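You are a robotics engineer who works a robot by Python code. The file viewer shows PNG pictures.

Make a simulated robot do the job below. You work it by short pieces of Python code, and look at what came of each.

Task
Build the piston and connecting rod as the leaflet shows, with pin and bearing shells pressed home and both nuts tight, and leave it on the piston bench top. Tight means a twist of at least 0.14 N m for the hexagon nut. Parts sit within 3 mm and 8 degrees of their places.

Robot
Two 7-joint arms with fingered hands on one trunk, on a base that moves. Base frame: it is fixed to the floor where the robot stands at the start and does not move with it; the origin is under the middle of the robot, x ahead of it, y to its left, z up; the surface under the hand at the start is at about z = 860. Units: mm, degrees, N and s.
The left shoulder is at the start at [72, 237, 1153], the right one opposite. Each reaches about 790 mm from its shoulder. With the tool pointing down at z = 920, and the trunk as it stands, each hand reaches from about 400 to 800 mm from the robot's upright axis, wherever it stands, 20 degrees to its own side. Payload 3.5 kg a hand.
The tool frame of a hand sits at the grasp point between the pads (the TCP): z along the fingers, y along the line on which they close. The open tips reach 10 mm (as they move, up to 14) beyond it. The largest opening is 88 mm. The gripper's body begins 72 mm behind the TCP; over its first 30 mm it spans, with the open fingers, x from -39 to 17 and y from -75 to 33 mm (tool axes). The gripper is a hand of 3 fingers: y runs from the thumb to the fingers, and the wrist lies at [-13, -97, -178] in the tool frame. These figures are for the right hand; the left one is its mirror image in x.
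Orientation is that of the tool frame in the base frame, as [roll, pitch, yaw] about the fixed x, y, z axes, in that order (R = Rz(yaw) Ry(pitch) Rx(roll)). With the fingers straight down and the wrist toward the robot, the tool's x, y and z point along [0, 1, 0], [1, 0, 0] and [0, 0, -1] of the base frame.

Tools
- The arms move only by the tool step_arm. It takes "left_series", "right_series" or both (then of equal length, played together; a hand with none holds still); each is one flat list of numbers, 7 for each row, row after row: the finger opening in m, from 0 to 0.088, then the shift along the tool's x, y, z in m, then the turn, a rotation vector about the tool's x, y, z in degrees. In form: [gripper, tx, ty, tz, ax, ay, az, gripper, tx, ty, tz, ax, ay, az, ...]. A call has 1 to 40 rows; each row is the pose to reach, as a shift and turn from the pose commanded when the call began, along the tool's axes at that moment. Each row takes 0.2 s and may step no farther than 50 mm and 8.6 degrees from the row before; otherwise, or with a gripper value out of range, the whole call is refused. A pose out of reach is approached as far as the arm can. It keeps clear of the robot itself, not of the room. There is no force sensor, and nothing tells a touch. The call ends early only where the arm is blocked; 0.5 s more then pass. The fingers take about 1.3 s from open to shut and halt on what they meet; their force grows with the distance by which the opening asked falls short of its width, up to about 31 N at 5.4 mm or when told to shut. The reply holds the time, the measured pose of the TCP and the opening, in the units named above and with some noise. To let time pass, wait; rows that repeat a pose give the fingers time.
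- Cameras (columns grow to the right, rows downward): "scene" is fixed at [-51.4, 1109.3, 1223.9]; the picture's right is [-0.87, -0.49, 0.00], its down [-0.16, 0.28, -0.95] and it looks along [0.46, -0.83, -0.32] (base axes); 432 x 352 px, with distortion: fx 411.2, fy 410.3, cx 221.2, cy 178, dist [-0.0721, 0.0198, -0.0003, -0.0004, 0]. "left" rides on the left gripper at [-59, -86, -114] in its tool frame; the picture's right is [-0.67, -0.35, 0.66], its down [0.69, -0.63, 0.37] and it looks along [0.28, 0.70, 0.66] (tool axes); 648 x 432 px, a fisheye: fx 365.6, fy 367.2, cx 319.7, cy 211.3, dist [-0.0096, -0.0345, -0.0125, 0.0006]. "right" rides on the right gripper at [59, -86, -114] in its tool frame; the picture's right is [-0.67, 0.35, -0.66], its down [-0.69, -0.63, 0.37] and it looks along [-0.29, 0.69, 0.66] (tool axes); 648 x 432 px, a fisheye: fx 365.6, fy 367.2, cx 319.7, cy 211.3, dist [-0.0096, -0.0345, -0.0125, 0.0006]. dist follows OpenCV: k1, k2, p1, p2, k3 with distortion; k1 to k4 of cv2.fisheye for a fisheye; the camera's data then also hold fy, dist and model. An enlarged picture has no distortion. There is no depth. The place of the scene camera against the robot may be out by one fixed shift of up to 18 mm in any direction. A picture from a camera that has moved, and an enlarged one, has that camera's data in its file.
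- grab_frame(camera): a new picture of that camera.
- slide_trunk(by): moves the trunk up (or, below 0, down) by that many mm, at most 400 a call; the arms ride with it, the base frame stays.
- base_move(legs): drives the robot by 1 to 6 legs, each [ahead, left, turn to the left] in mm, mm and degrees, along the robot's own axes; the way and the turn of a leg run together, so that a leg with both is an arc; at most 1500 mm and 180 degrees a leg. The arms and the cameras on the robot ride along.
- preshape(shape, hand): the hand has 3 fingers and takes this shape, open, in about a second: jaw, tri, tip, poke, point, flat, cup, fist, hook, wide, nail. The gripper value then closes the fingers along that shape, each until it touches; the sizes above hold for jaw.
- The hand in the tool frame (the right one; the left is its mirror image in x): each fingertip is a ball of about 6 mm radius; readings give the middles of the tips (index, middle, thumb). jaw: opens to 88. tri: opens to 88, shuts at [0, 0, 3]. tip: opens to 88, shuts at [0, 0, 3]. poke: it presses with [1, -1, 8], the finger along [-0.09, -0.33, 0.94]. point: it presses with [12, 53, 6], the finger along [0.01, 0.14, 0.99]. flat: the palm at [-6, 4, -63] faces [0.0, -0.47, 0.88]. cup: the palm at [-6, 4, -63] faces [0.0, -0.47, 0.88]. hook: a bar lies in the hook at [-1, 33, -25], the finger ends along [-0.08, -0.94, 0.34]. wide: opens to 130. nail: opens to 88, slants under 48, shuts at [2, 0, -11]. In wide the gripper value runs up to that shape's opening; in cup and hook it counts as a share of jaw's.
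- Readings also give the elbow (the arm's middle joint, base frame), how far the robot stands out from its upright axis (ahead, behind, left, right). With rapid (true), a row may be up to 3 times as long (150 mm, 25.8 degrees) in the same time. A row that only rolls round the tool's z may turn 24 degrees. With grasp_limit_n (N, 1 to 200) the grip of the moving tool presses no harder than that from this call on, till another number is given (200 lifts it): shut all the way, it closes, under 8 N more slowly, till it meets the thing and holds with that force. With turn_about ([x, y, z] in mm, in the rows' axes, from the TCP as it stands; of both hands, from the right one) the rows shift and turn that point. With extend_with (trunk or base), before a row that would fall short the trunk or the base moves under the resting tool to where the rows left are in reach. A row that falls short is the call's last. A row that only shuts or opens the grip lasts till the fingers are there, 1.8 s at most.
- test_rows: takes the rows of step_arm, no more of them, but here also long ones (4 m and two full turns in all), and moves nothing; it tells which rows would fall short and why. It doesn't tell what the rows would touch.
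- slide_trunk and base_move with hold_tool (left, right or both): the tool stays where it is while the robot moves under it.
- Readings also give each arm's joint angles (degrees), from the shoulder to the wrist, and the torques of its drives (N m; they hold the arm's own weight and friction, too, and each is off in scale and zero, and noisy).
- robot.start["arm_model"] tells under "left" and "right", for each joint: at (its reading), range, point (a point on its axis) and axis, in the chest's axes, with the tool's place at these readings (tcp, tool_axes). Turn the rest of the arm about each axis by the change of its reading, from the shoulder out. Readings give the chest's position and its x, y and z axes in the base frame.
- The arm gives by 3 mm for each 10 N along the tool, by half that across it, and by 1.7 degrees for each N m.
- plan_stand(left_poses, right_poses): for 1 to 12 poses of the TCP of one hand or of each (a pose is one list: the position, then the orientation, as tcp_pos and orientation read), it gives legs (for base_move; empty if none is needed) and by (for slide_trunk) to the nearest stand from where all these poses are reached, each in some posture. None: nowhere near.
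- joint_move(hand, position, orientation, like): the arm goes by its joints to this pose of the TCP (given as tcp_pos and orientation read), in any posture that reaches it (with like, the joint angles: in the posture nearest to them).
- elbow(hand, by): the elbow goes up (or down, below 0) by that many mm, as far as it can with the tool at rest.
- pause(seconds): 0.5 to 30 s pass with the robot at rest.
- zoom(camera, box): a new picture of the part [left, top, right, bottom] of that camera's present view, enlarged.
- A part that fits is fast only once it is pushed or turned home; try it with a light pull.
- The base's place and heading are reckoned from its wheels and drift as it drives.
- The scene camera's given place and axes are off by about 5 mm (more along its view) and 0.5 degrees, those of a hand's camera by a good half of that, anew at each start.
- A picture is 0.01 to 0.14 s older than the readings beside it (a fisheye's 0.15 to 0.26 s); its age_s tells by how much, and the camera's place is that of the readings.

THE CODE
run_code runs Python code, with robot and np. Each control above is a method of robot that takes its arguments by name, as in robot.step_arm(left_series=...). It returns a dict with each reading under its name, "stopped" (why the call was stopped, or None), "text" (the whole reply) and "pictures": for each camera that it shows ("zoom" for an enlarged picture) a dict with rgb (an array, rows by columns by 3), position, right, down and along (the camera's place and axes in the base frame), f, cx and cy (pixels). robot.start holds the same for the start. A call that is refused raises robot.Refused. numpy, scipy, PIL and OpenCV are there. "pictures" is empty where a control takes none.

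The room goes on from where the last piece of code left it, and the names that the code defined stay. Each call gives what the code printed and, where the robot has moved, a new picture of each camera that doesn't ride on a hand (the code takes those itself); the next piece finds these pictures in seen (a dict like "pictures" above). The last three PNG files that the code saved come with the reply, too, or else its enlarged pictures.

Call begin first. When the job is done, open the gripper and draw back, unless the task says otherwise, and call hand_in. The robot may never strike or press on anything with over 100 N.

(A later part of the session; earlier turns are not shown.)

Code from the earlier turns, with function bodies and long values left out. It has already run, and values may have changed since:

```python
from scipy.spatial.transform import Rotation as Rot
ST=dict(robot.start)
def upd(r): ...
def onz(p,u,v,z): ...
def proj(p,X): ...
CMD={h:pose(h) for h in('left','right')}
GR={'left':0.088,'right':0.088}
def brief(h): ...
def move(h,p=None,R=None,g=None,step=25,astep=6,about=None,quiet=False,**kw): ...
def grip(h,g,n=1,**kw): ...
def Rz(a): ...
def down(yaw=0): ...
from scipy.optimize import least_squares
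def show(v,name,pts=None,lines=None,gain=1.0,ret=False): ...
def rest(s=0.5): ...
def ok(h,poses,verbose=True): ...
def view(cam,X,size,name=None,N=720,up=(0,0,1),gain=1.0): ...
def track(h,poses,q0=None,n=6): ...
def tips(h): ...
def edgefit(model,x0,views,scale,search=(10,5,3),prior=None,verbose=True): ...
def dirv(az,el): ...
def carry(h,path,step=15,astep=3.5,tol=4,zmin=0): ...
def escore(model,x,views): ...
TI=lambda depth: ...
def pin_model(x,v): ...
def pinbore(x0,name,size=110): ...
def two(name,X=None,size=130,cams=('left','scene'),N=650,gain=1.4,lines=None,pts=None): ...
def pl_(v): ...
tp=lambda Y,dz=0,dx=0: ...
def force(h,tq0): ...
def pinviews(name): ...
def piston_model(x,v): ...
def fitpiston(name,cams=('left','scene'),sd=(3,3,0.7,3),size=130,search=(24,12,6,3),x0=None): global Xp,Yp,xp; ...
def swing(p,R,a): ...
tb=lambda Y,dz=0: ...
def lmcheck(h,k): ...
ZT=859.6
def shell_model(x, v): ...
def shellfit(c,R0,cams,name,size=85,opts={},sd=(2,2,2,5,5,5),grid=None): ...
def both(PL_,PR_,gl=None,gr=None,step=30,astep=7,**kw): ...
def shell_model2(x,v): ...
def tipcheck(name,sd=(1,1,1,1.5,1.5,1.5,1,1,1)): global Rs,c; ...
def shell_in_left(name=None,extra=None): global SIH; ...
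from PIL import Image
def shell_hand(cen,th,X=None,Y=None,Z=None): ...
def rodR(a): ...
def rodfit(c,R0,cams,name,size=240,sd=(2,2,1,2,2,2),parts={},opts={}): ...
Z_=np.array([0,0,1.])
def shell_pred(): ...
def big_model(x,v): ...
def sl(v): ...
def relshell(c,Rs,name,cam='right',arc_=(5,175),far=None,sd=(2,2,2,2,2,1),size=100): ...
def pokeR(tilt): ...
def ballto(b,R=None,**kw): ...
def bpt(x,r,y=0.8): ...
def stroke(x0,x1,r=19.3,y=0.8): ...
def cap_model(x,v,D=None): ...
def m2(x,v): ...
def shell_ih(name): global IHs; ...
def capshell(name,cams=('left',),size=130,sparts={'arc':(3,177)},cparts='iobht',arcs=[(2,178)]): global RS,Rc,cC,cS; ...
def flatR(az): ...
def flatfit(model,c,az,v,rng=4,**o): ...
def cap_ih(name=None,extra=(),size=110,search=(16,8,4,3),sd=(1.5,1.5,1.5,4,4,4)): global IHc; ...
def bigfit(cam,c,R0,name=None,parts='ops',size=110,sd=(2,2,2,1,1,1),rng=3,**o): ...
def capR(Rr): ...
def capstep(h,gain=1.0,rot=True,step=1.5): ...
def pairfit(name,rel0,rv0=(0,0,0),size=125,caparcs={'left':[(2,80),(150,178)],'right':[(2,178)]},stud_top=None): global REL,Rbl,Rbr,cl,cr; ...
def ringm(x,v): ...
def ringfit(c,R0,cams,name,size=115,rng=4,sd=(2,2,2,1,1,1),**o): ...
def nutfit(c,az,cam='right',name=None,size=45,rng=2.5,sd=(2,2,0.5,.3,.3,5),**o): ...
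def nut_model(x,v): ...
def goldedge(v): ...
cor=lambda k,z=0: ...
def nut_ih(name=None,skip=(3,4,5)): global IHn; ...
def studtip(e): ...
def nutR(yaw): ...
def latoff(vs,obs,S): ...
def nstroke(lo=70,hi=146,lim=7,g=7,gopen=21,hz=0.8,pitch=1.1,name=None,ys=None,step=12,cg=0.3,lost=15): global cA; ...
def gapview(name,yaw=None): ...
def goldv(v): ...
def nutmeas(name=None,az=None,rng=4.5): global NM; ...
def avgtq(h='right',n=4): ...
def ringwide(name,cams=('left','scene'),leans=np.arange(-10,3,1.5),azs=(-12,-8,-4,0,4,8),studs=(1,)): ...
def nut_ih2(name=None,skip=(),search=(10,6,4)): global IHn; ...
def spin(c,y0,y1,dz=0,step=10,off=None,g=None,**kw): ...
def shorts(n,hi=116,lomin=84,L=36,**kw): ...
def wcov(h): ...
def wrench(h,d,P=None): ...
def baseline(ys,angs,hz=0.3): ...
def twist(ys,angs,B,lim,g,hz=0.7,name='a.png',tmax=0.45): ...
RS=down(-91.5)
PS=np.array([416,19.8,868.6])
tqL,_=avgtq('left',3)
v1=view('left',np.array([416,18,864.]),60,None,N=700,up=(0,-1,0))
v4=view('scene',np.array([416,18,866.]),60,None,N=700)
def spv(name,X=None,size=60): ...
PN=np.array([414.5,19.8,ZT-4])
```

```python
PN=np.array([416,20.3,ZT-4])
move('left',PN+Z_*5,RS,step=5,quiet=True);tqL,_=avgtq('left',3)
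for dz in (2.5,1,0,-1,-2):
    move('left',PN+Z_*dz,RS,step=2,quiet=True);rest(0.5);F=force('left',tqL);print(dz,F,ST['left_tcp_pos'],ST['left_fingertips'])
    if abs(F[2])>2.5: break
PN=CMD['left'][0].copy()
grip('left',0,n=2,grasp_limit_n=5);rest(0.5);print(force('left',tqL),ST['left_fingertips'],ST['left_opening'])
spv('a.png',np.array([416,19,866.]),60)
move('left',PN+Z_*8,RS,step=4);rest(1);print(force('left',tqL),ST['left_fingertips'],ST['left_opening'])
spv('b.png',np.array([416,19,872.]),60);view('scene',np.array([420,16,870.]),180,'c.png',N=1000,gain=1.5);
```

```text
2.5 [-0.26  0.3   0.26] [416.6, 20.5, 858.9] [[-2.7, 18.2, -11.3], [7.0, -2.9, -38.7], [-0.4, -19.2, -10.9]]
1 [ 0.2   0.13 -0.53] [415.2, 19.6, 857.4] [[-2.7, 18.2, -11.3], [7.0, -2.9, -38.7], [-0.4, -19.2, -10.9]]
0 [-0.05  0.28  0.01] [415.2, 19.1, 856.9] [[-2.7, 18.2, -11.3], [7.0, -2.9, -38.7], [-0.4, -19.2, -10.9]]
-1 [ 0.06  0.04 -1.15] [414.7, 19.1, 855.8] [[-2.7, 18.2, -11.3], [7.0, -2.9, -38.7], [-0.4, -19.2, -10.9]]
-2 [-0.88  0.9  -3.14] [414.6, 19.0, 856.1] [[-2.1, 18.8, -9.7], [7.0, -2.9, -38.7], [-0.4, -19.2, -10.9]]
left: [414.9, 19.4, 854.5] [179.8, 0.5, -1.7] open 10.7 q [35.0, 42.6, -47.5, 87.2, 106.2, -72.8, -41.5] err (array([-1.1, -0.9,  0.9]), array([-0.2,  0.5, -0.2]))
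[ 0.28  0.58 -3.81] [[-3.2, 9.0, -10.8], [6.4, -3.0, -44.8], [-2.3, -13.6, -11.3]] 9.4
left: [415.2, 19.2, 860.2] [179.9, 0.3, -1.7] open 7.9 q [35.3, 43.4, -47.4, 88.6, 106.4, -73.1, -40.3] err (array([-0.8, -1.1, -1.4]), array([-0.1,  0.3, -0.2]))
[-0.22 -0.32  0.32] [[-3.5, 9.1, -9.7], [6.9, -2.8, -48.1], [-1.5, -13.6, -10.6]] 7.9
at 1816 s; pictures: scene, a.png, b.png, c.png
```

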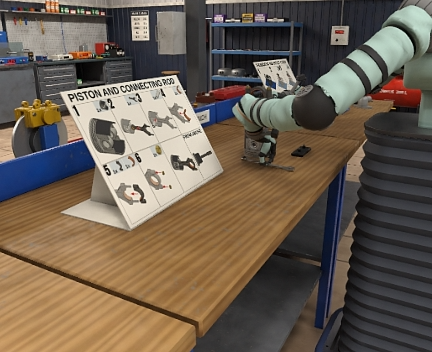

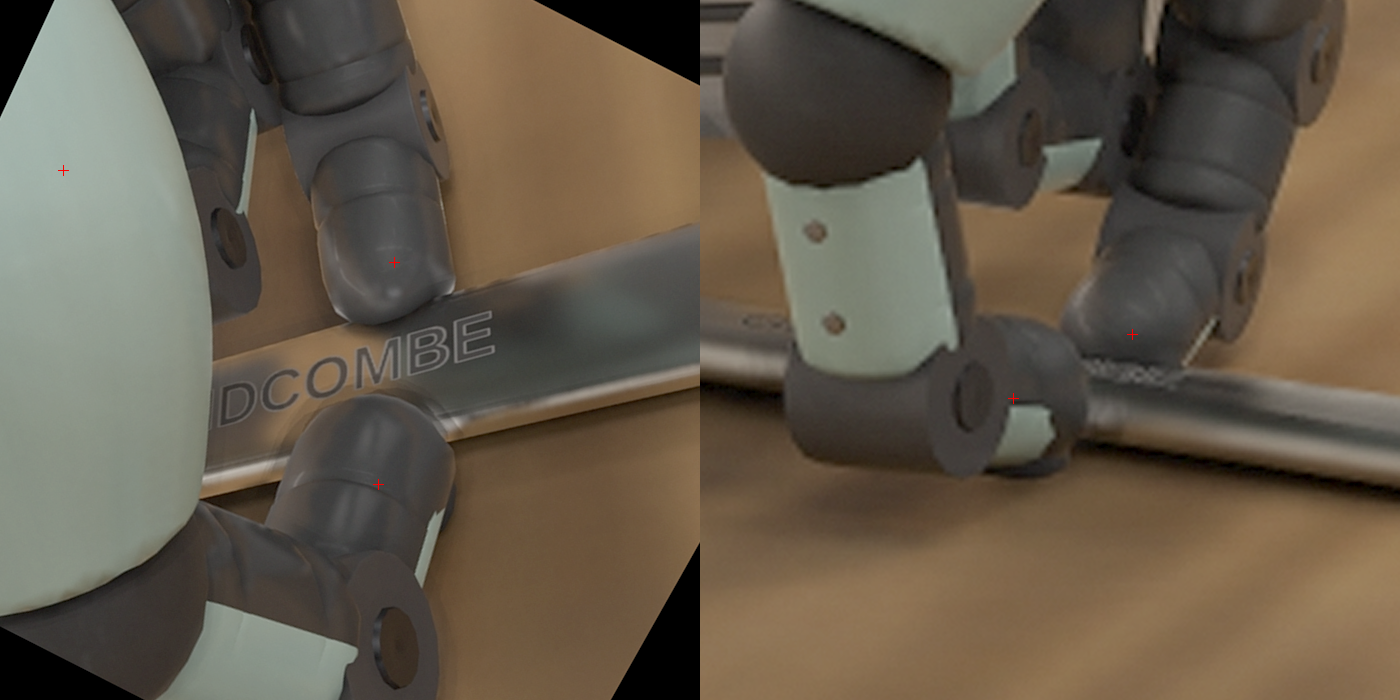

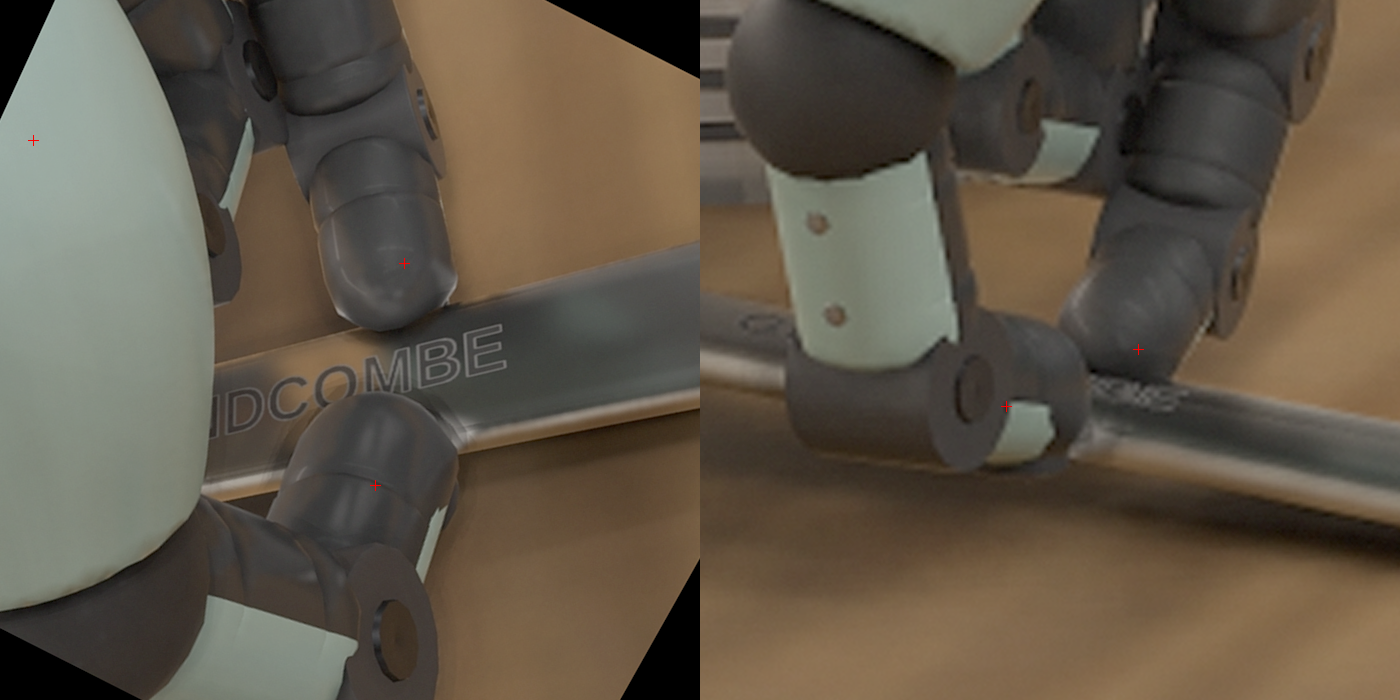

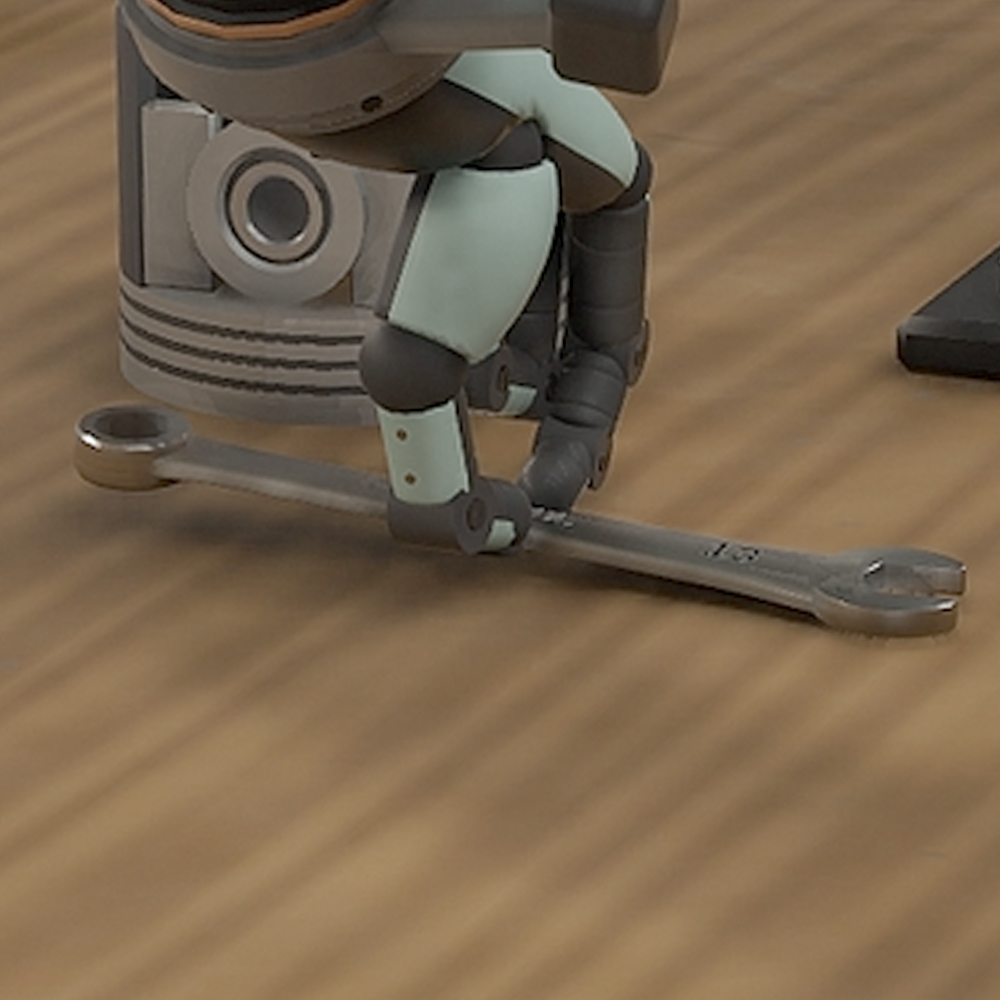

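```python
move('left',PN+Z_*0.5,RS,step=3,quiet=True);grip('left',24,n=2,grasp_limit_n=200,quiet=True)
move('left',PN+Z_*4,RS,step=3,quiet=True)
PN=PN+np.array([-4.5,0.3,0])
move('left',PN+Z_*4,RS,step=3,quiet=True);move('left',PN+Z_*0.3,RS,step=2,quiet=True);rest(0.5);print(force('left',tqL))
grip('left',0,n=2,grasp_limit_n=5,quiet=True);rest(0.5);print(force('left',tqL),ST['left_fingertips'],ST['left_opening'])
grip('left',0,n=2,grasp_limit_n=12,quiet=True);rest(0.5);print(force('left',tqL),ST['left_fingertips'],ST['left_opening'])
spv('a.png',np.array([412,19,866.]),60)
move('left',PN+Z_*10,RS,step=4);rest(1);print(force('left',tqL),ST['left_fingertips'],ST['left_opening'])
spv('b.png',np.array([412,19,874.]),60);view('scene',np.array([420,16,870.]),180,'c.png',N=1000,gain=1.5);
```

```text
[-0.65  0.85 -3.19]
[ 0.34  1.22 -2.26] [[-3.0, 9.0, -10.9], [7.3, -3.2, -43.2], [-1.2, -13.0, -12.3]] 10.0
[ 0.13  0.28 -4.44] [[-3.2, 8.1, -11.1], [6.8, -2.8, -43.8], [-1.2, -12.3, -12.3]] 8.5
left: [410.7, 20.2, 863.6] [179.8, 0.4, -1.7] open 6.4 q [34.8, 44.1, -47.4, 90.1, 106.2, -72.9, -39.5] err (array([-0.8, -0.4,  0. ]), array([-0.2,  0.4, -0.2]))
[-0.21  0.09  0.41] [[-2.9, 6.9, -9.7], [6.7, -3.3, -45.7], [-3.2, -12.0, -10.2]] 4.8
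at 1826 s; pictures: scene, a.png, b.png, c.png
```

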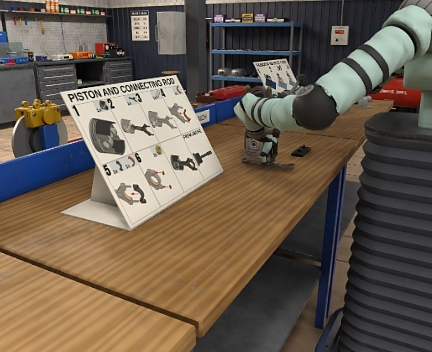

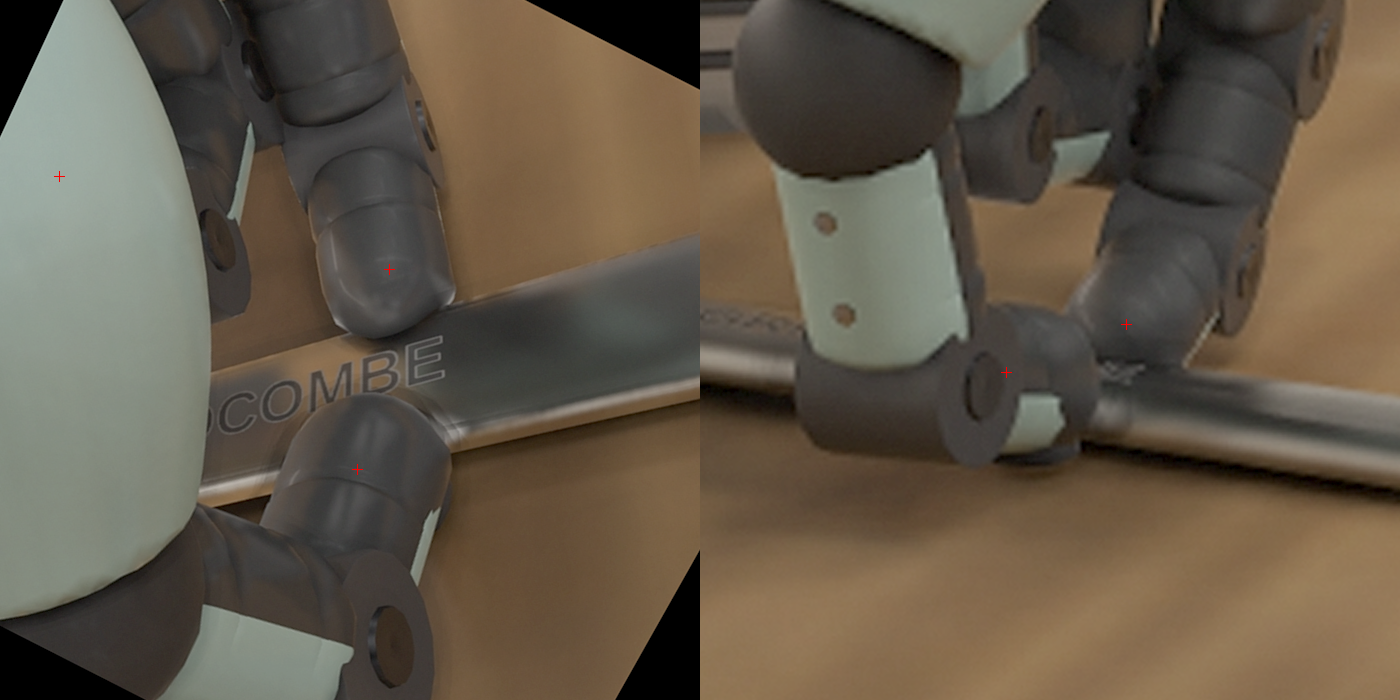

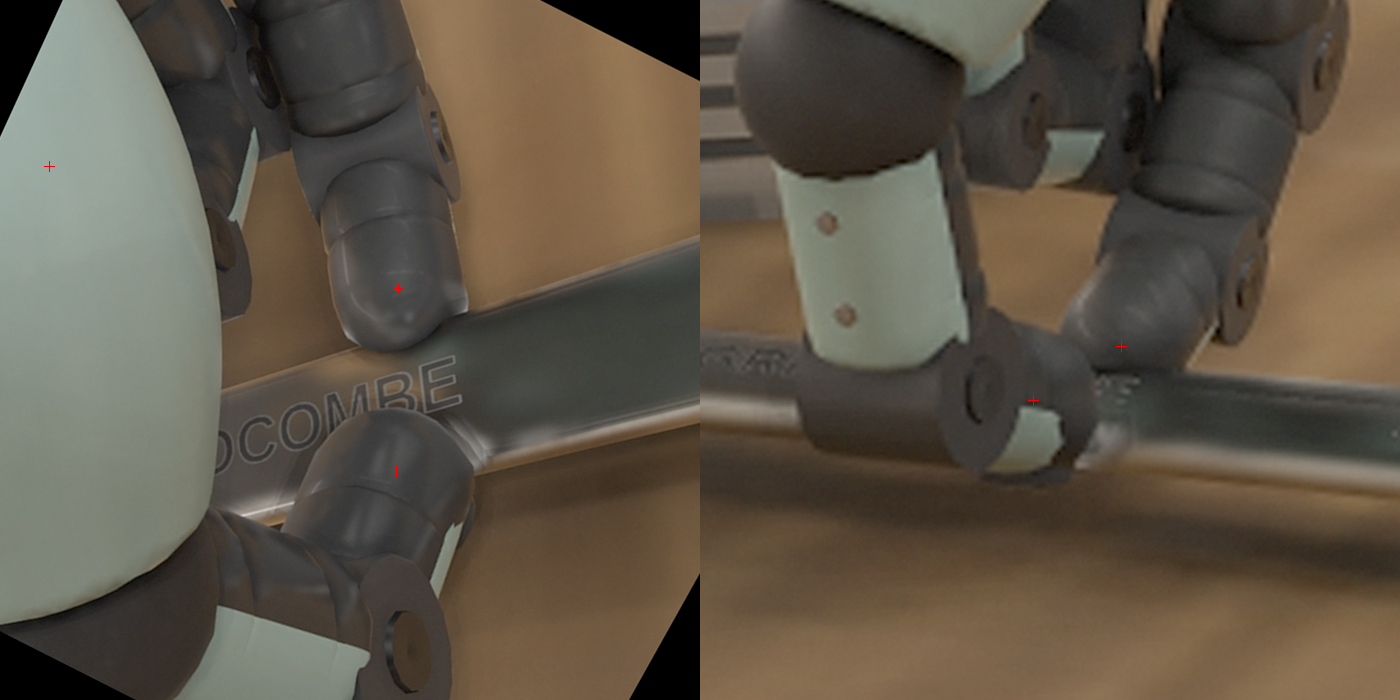

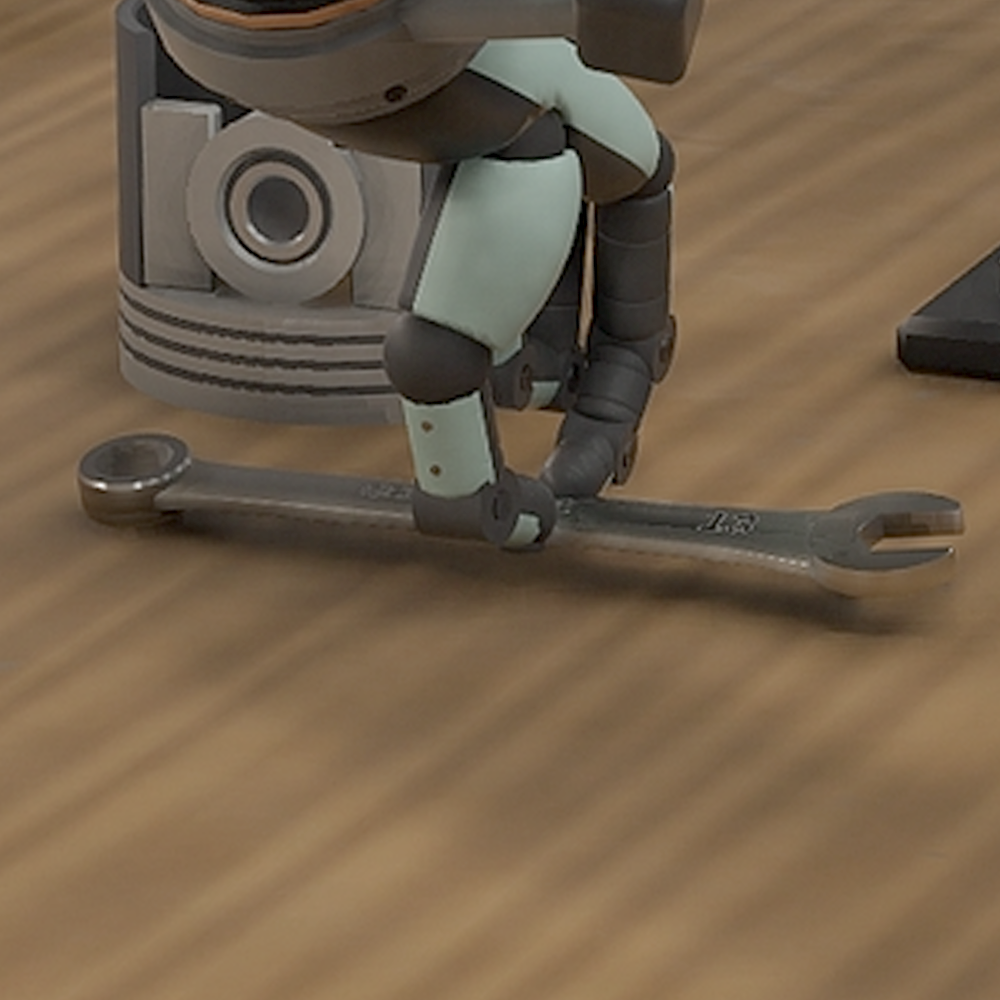

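```python
move('left',PN+Z_*1,RS,step=3,quiet=True);rest(0.5);print(force('left',tqL))
grip('left',24,n=2,grasp_limit_n=200,quiet=True)
move('left',PN+Z_*25,RS,step=6,quiet=True)
view('scene',np.array([400,-100,870.]),300,'a.png',N=1000,gain=1.5)
view('scene',np.array([379,-178,870.]),120,'b.png',N=900,gain=1.9)
r=robot.grab_frame(camera='left');Image.fromarray(r['pictures']['left']['rgb']).resize((972,648),Image.LANCZOS).save('c.png')
print(brief('right'),ST['right_elbow'])
```

```text
[ 1.28  0.45 -5.33]
right: [498.9, -91.7, 1040.1] [109.0, -89.6, 164.3] open 88.0 q [40.8, 34.4, -57.8, 89.2, 37.9, 7.9, 98.7] [235.4, -490.9, 1083.3]
at 1830 s; pictures: scene, a.png, b.png, c.png
```

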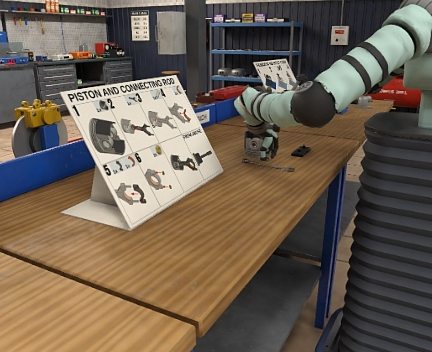

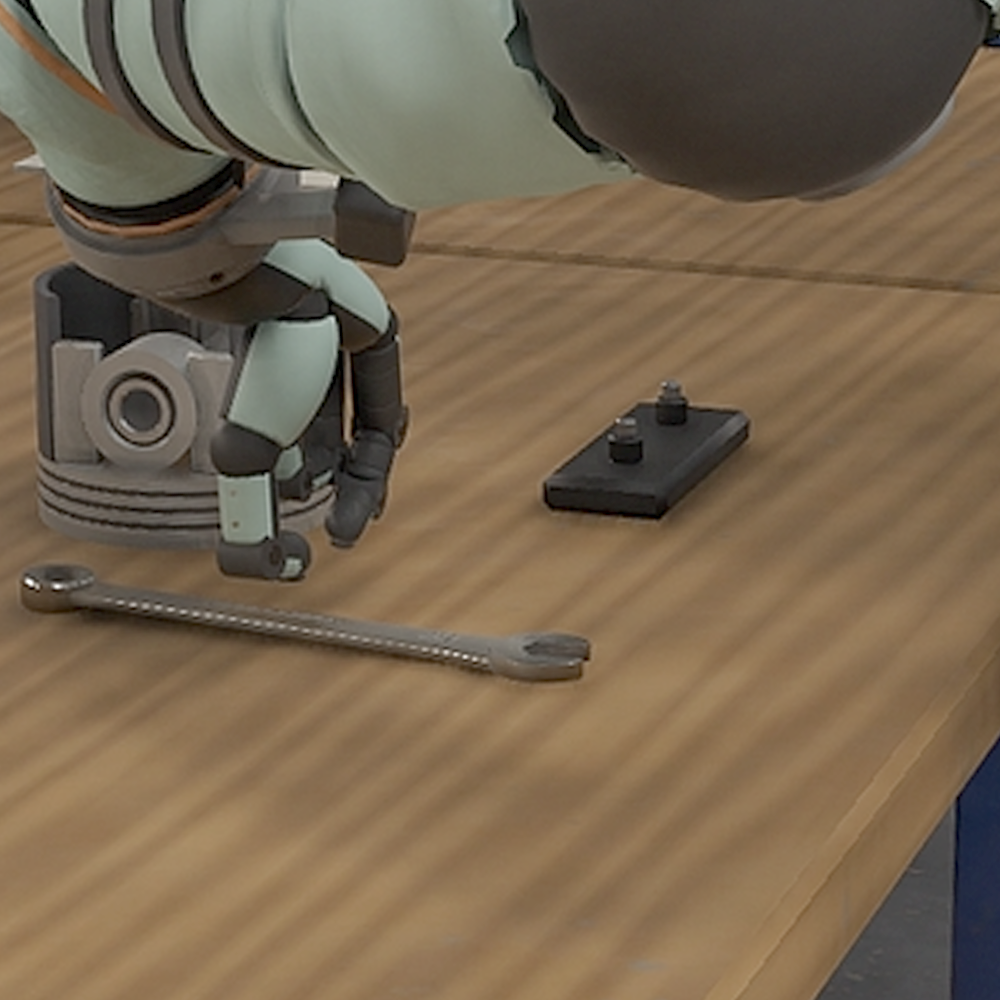

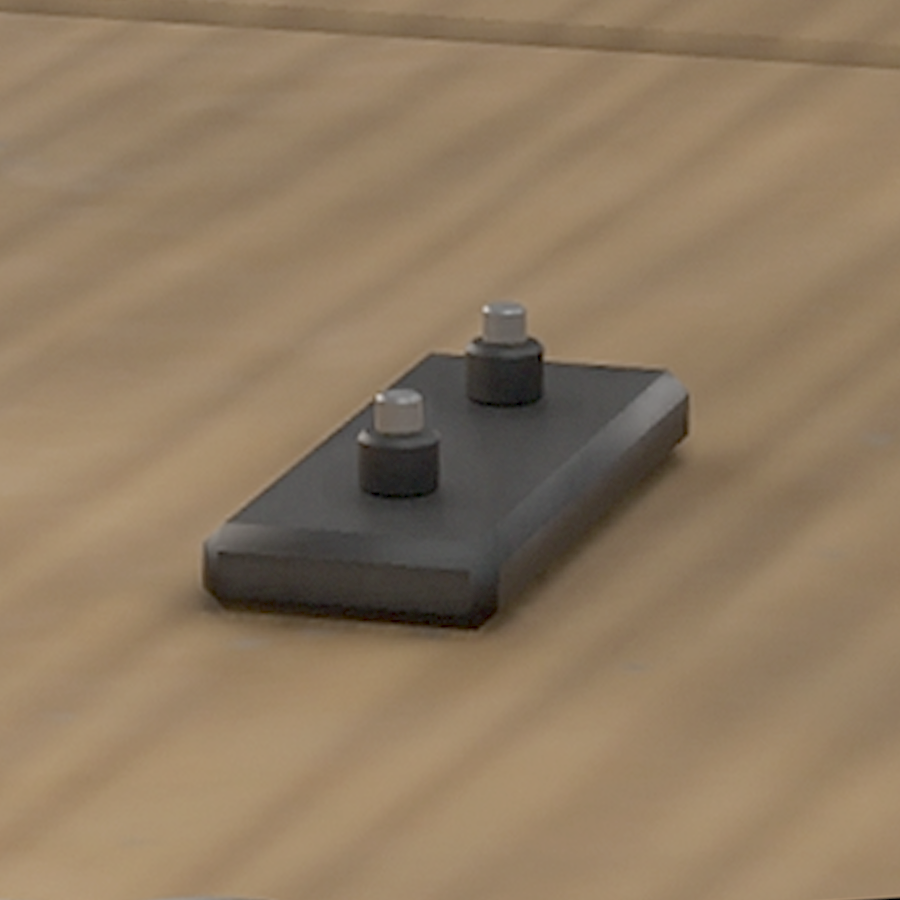

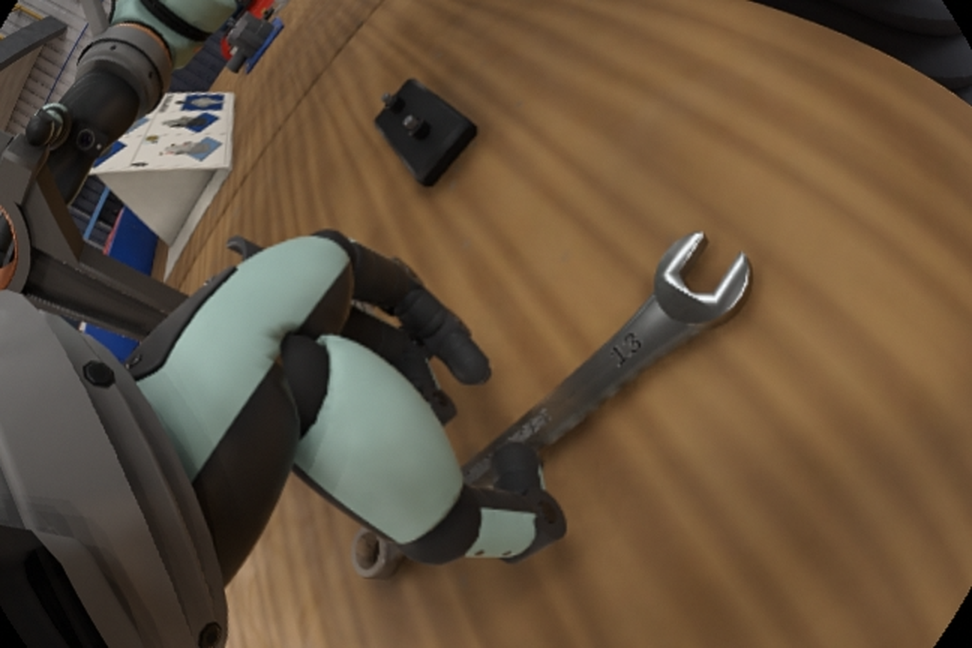

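```python
HD=dirv(164.3,0);HN=np.cross(Z_,HD)
def seg(a,b,n=8): s=np.linspace(0.08,0.92,n)[:,None];return np.array(a,float)*(1-s)+np.array(b,float)*s
def sp_local():
    L=[seg([-3.9,s*6.95,0],[10,s*7.05,0],10) for s in(1,-1)]+[seg([-3.9,s*6.9,0],[-7.5,0,0],5) for s in(1,-1)]
    for a0,a1 in((42,115),(-42,-140)):
        a=np.radians(np.linspace(a0,a1,14));L.append(np.stack([-1.65+14.4*np.cos(a),14.4*np.sin(a),0*a],1))
    return L
SPL=sp_local()
def spm(x,v):
    R=Rot.from_rotvec(x[3:],degrees=True).as_matrix()@v['R0'];o=R.T@(v['position']-x[:3]);L=list(SPL)
    # handle silhouette edges
    for s in(1,-1):
        t=np.linspace(32,v.get('hl',55),8)[:,None];oo=o-HD*45;oo-=HD*(oo@HD);oo/=np.linalg.norm(oo);n=np.cross(HD,oo);n*=np.sign(n@HN)*s
        L.append(np.array([-1.2,0,-2.65])+HD*t+HN*s*(4.6-(t-32)*0.017)+n*2.2)
    return [l@R.T+x[:3] for l in L]
def spfit(c,R0,cams=('left',),name=None,rng=4,yaws=(0,),sd=(3,3,.3,.5,.5,4),size=80,verbose=True,hl=55):
    vs=[view(cm,c+R0@HD*14,size,None,N=700) for cm in cams]
    for v in vs: v['R0']=R0;v['hl']=hl
    g=np.arange(-rng,rng+.1,0.8)
    st=max([np.r_[c[0]+a,c[1]+b,c[2],0,0,y] for a in g for b in g for y in yaws],key=lambda y:escore(spm,y,vs))
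    x=edgefit(spm,st,vs,sd,search=(9,5,3),verbose=False);R=Rot.from_rotvec(x[3:],degrees=True).as_matrix()@R0
    if verbose: print('spanner N',x[:3],'jaw az',round(np.degrees(np.arctan2(R[1,0],R[0,0]))%360,1),'normal',R[:,2],'score',round(escore(spm,x,vs),2))
    if name: Image.fromarray(np.hstack([show(v,None,lines=[(l,0) for l in spm(x,v)],gain=1.3,ret=True) for v in vs])).save(name)
    return x[:3],R,vs
SN,SR,_=spfit(np.array([341.4,20,865]),Rz(194.3),name='a.png',rng=6,yaws=(-3,0,3))
```

```text
spanner N [341.91  24.24 864.96] jaw az 191.5 normal [-0.   -0.03  1.  ] score 3.1
at 1830 s; pictures: a.png
```

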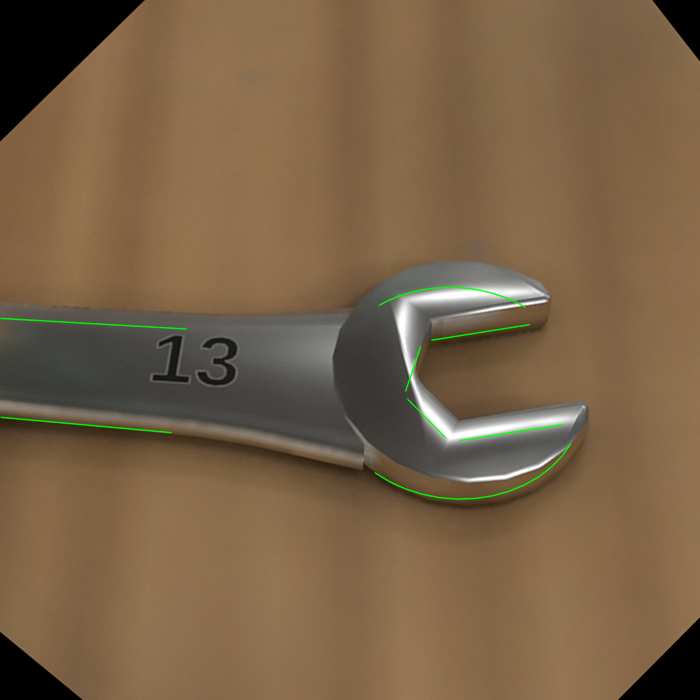

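```python
SPP=np.array([[-3.9,6.95,0],[10.0,7.1,0],[-3.9,-6.95,0],[10.0,-7.1,0],[-7.5,0,0]])
def sppose(obs,c,R0,sd=(5,5,.2,.3,.3,8)):
    # obs: list of (view,[uv or None]*5)
    sd=np.array(sd,float)
    def f(x):
        R=Rot.from_rotvec(x[3:],degrees=True).as_matrix()@R0;r=[]
        for v,uv in obs:
            P=SPP@R.T+x[:3];q=proj(v,P);ppm=v['f']/np.linalg.norm(P[0]-v['position'])
            for a,b in zip(q,uv):
                if b is not None: r+=list((a-np.array(b))/ppm/0.25)
        return np.r_[r,(x-np.r_[c,0,0,0])/sd]
    s=least_squares(f,np.r_[c,0,0,0]);x=s.x;R=Rot.from_rotvec(x[3:],degrees=True).as_matrix()@R0
    print('N',x[:3],'jaw az',round(np.degrees(np.arctan2(R[1,0],R[0,0]))%360,1),'normal',R[:,2],'rms',round(float(np.sqrt((s.fun[:-6]**2).mean())*.25),2));return x[:3],R
SN,SR=sppose([(_[0],[(432,320),(549,297),(459,430),(585,405),(419,378)])],np.array([341.4,20,865]),Rz(194.3))
def hpt(d): return SN+SR@(np.array([-1.2,0,0])+HD*d)
print(hpt(60),hpt(148))
YW=np.degrees(np.arctan2(*(SR@HD)[[1,0]]))-90;RS=down(YW);print(YW)
PN=hpt(61);PN[2]=ZT-5.5;PN=PN+RS[:,0]*2.2+np.array([0,0.8,0])
move('left',PN+Z_*8,RS,step=5,quiet=True);move('left',PN+Z_*4,RS,step=2,quiet=True);tqL,_2=avgtq('left',2)
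move('left',PN,RS,step=2,quiet=True);rest(0.5);print(force('left',tqL))
grip('left',0,n=2,grasp_limit_n=5,quiet=True);rest(0.5);print(force('left',tqL),ST['left_fingertips'],ST['left_opening'])
grip('left',0,n=2,grasp_limit_n=7,quiet=True)
move('left',PN+Z_*5,RS,step=2);rest(1);print(force('left',tqL),ST['left_fingertips'],ST['left_opening'])
spv('b.png',PN+Z_*14,60);view('scene',np.array([420,16,870.]),180,'c.png',N=1000,gain=1.5);
```

```text
N [340.49  21.82 865.07] jaw az 192.5 normal [0. 0. 1.] rms 0.36
[401.57  18.79 865.03] [489.44  13.95 864.97]
-93.15019327450605
[ 1.32 -0.14 -3.27]
[-0.19  0.38 -1.56] [[-2.8, 8.2, -11.2], [8.2, -2.3, -46.9], [-2.3, -13.3, -11.1]] 9.6
left: [404.0, 19.2, 859.2] [-179.9, 0.3, -3.5] open 6.8 q [34.4, 43.9, -48.0, 90.4, 106.0, -73.0, -40.8] err (array([-0.8, -0.2,  0.1]), array([ 0.1,  0.3, -0.4]))
[-0.52  0.38  0.49] [[-3.1, 7.6, -10.0], [7.5, -2.2, -47.1], [-2.3, -13.3, -11.1]] 6.8
at 1839 s; pictures: scene, b.png, c.png
```

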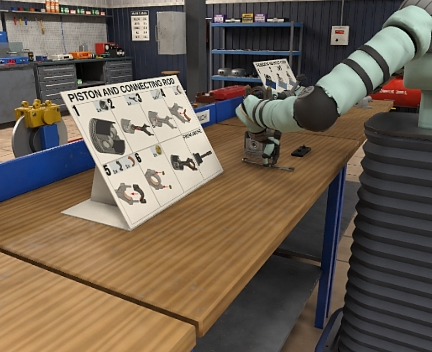

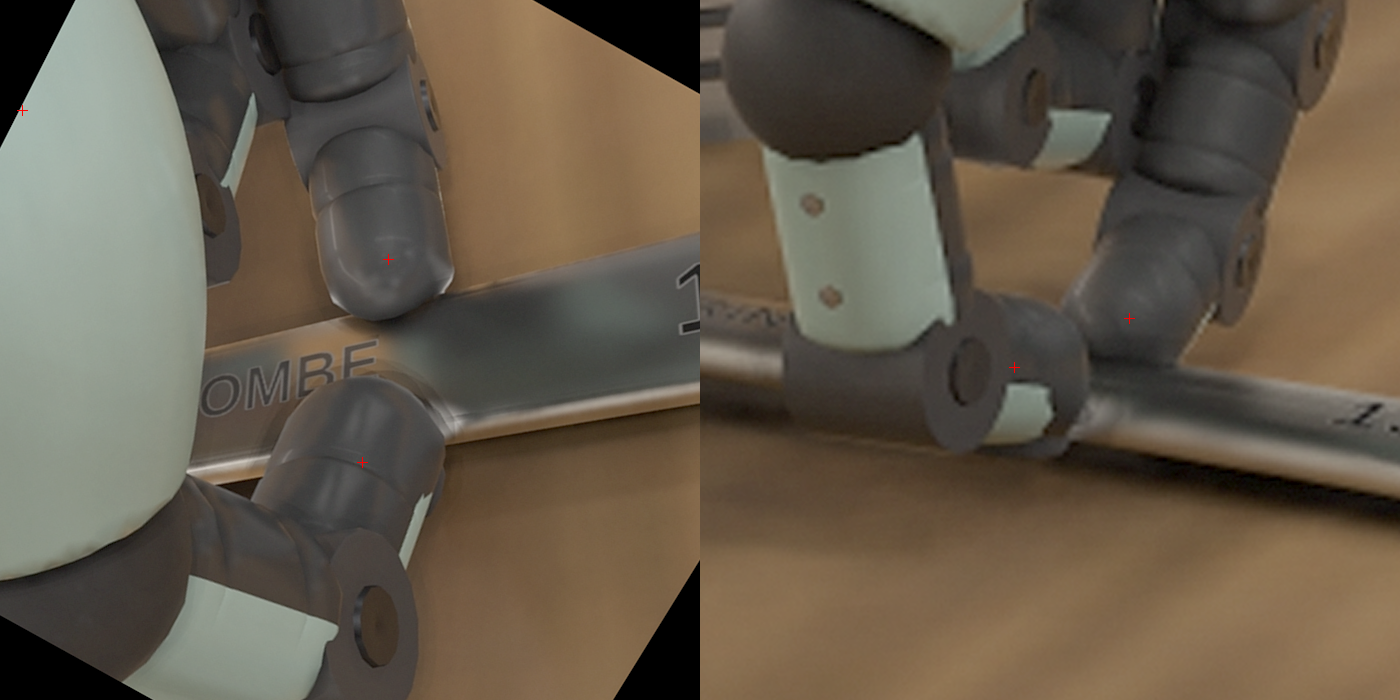

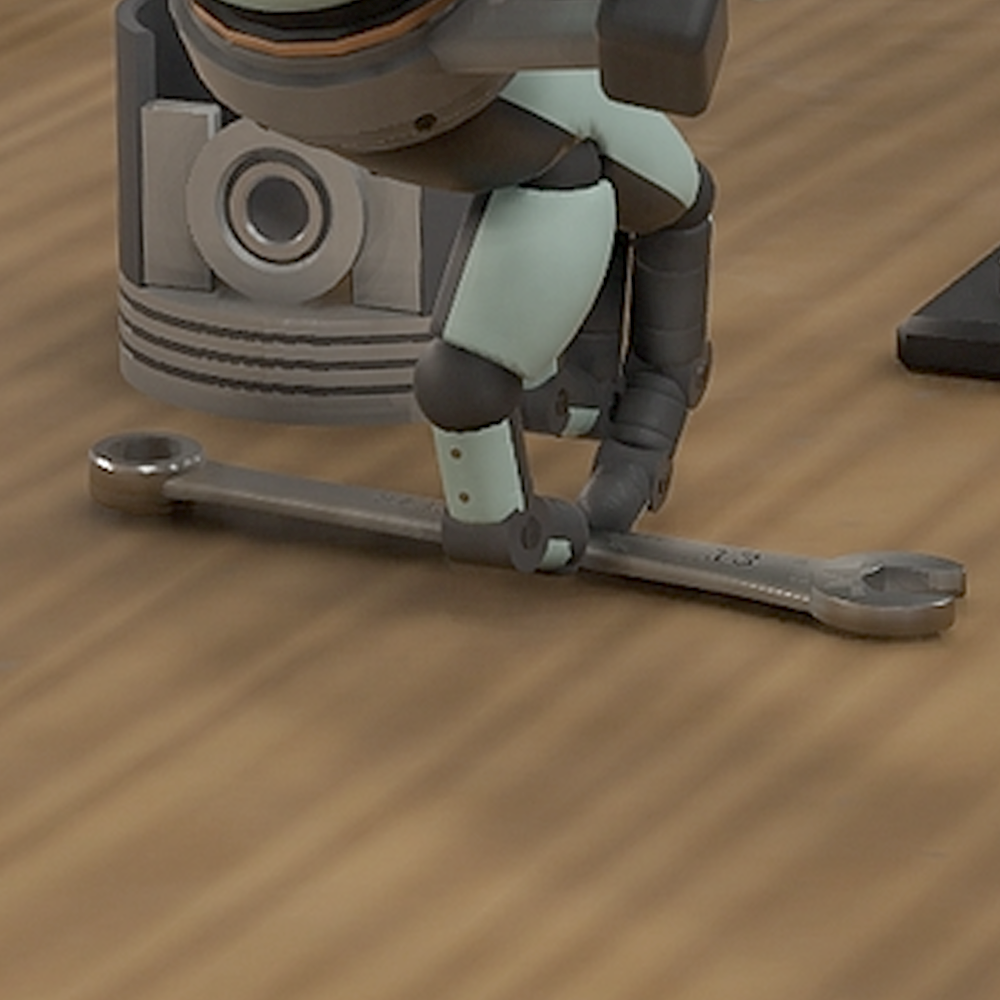

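```python
z0=PN[2]+5
PL2=[([392,12,z0],down(-65)),([385,0,z0],down(-38)),([383,-15,z0],down(-10))]
track('left',PL2+[([381,-72,z0+8],down(-10))])
if ok('left',PL2): print(carry('left',PL2,step=8,astep=3,tol=4))
rest(0.5)
v1=view('left',np.array([375,-105,866.]),130,'a.png',N=900,up=(0,-1,0),gain=1.4)
view('scene',np.array([383,-50,870.]),200,'c.png',N=900,gain=1.5);
```

```text
left [392.  12. 859.] [ 27.  47. -47. 104.  78. -58.  -5.] 0.001 elbow [ 160.  304. 1080.] wrist [ 363.  105. 1037.]
   left [385.   0. 859.] [ 18.  41. -44. 112.  48. -67.  36.] 0.001 elbow [ 127.  285. 1044.] wrist [ 317.   70. 1037.]
   left [383. -15. 859.] [ 12.  26. -40. 115.  29. -88.  66.] 0.001 elbow [ 96. 223. 997.] wrist [ 290.   14. 1037.]
   left [381. -72. 867.] [ 15.  17. -43. 112.  26. -95.  70.] 0.0 elbow [111. 176. 986.] wrist [ 288.  -43. 1045.]
left: [391.5, 12.1, 860.1] [180.0, 0.4, 24.8] open 6.0 q [26.0, 46.5, -46.2, 104.5, 77.9, -59.8, -5.1] (array([-0.5,  0.1,  1. ]), array([-0.2,  0.4, -0.2])) [158.9, 308.4, 1076.9]
left: [385.7, 0.7, 860.0] [-179.9, 0.4, 51.9] open 5.5 q [16.2, 38.2, -40.0, 112.9, 49.7, -70.1, 33.0] (array([0.7, 0.7, 0.9]), array([-0.3,  0.3, -0.1])) [119.8, 278.1, 1031.5]
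left: [382.6, -15.2, 860.2] [-179.8, 0.1, 80.0] open 5.2 q [9.1, 22.4, -36.3, 115.1, 28.3, -89.9, 62.0] (array([-0.4, -0.2,  1.1]), array([-0.1,  0.2, -0. ])) [84.0, 205.4, 987.1]
True
at 1847 s; pictures: scene, a.png, c.png
```

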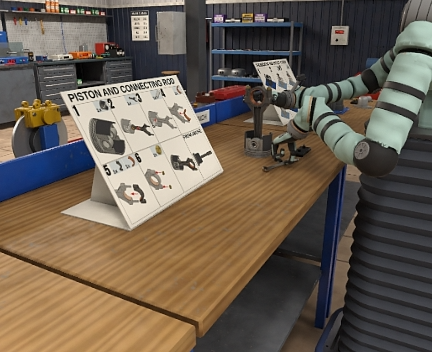

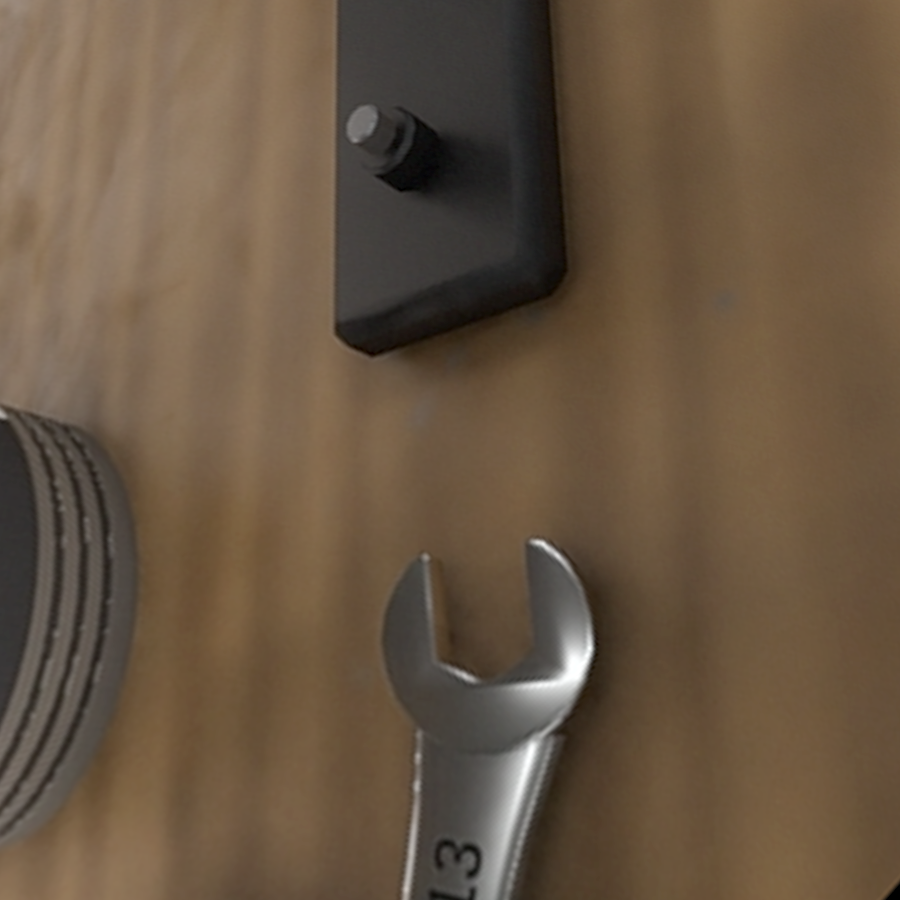

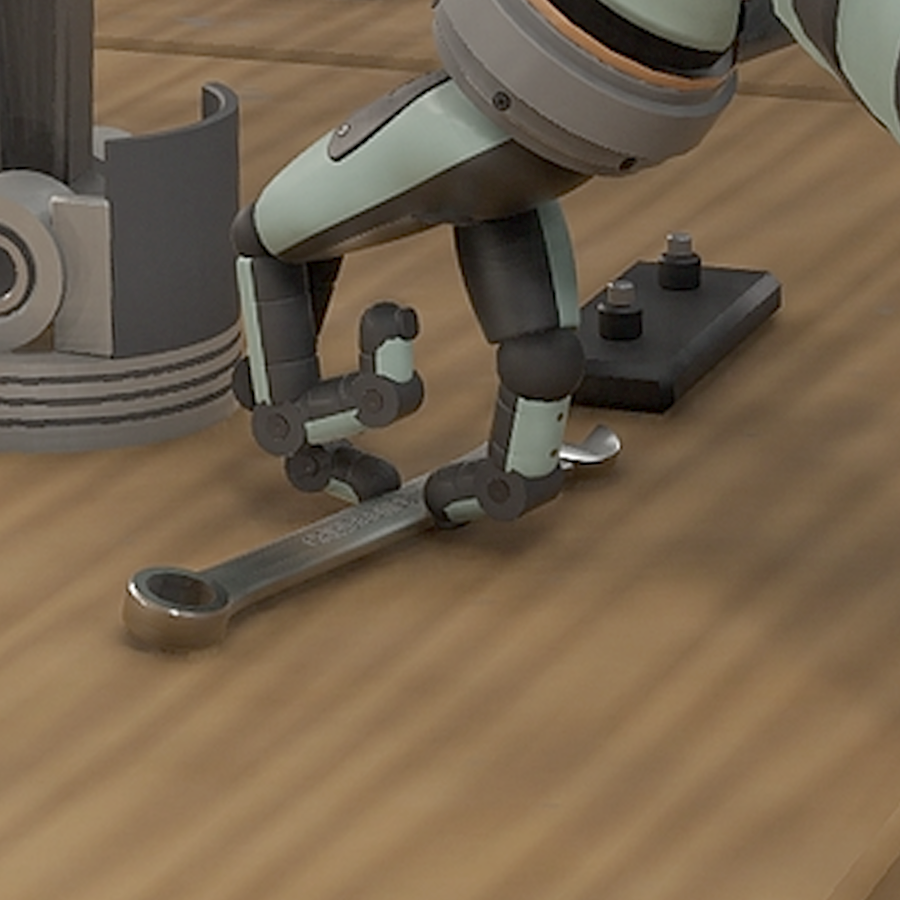

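```python
SN,SR=sppose([(v1,[(438,662),(424,553),(533,648),(528,540),(482,683)])],np.array([372,-80,871]),Rz(275),sd=(8,8,2,12,12,8))
print([np.round(onz(v1,u,v,z),1) for u,v,z in((375,355,ZT),(548,295,ZT),(337,318,ZT+12),(512,258,ZT+12),(362,122,ZT+26),(408,165,ZT+12))])
print(tips('left'))
```

```text
N [365.72 -78.5  871.54] jaw az 272.2 normal [-0.2   0.04  0.98] rms 0.29
[array([ 395.6, -127. ,  859.6]), array([ 361.5, -128. ,  859.6]), array([ 393. , -128.7,  871.6]), array([ 359.8, -128.5,  871.6]), array([ 375.8, -149.5,  885.6]), array([ 378.8, -150.7,  871.6])]
[[389.41 -19.26 870.18]
 [382.49  -6.99 908.89]
 [369.12 -15.74 871.05]]
at 1847 s; pictures: none, as the robot has not moved
```

```python
print(carry('left',[([388,-35,z0+9],down(-4))],step=6,astep=2,tol=4));rest(0.5)
v1=view('left',np.array([378,-110,880.]),100,None,N=700,up=(0,-1,0));v4=view('scene',np.array([378,-100,878.]),100,None,N=700)
Image.fromarray(np.hstack([show(v,None,gain=1.5,ret=True) for v in(v1,v4)])).save('a.png')
```

```text
left: [387.5, -35.4, 870.1] [-179.5, 0.0, 85.7] open 5.2 q [9.8, 15.4, -36.0, 113.9, 24.6, -97.3, 67.6] (array([-0.5, -0.4,  2. ]), array([ 0. ,  0.5, -0.3])) [86.8, 174.8, 979.1]
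True
at 1848 s; pictures: scene, a.png
```

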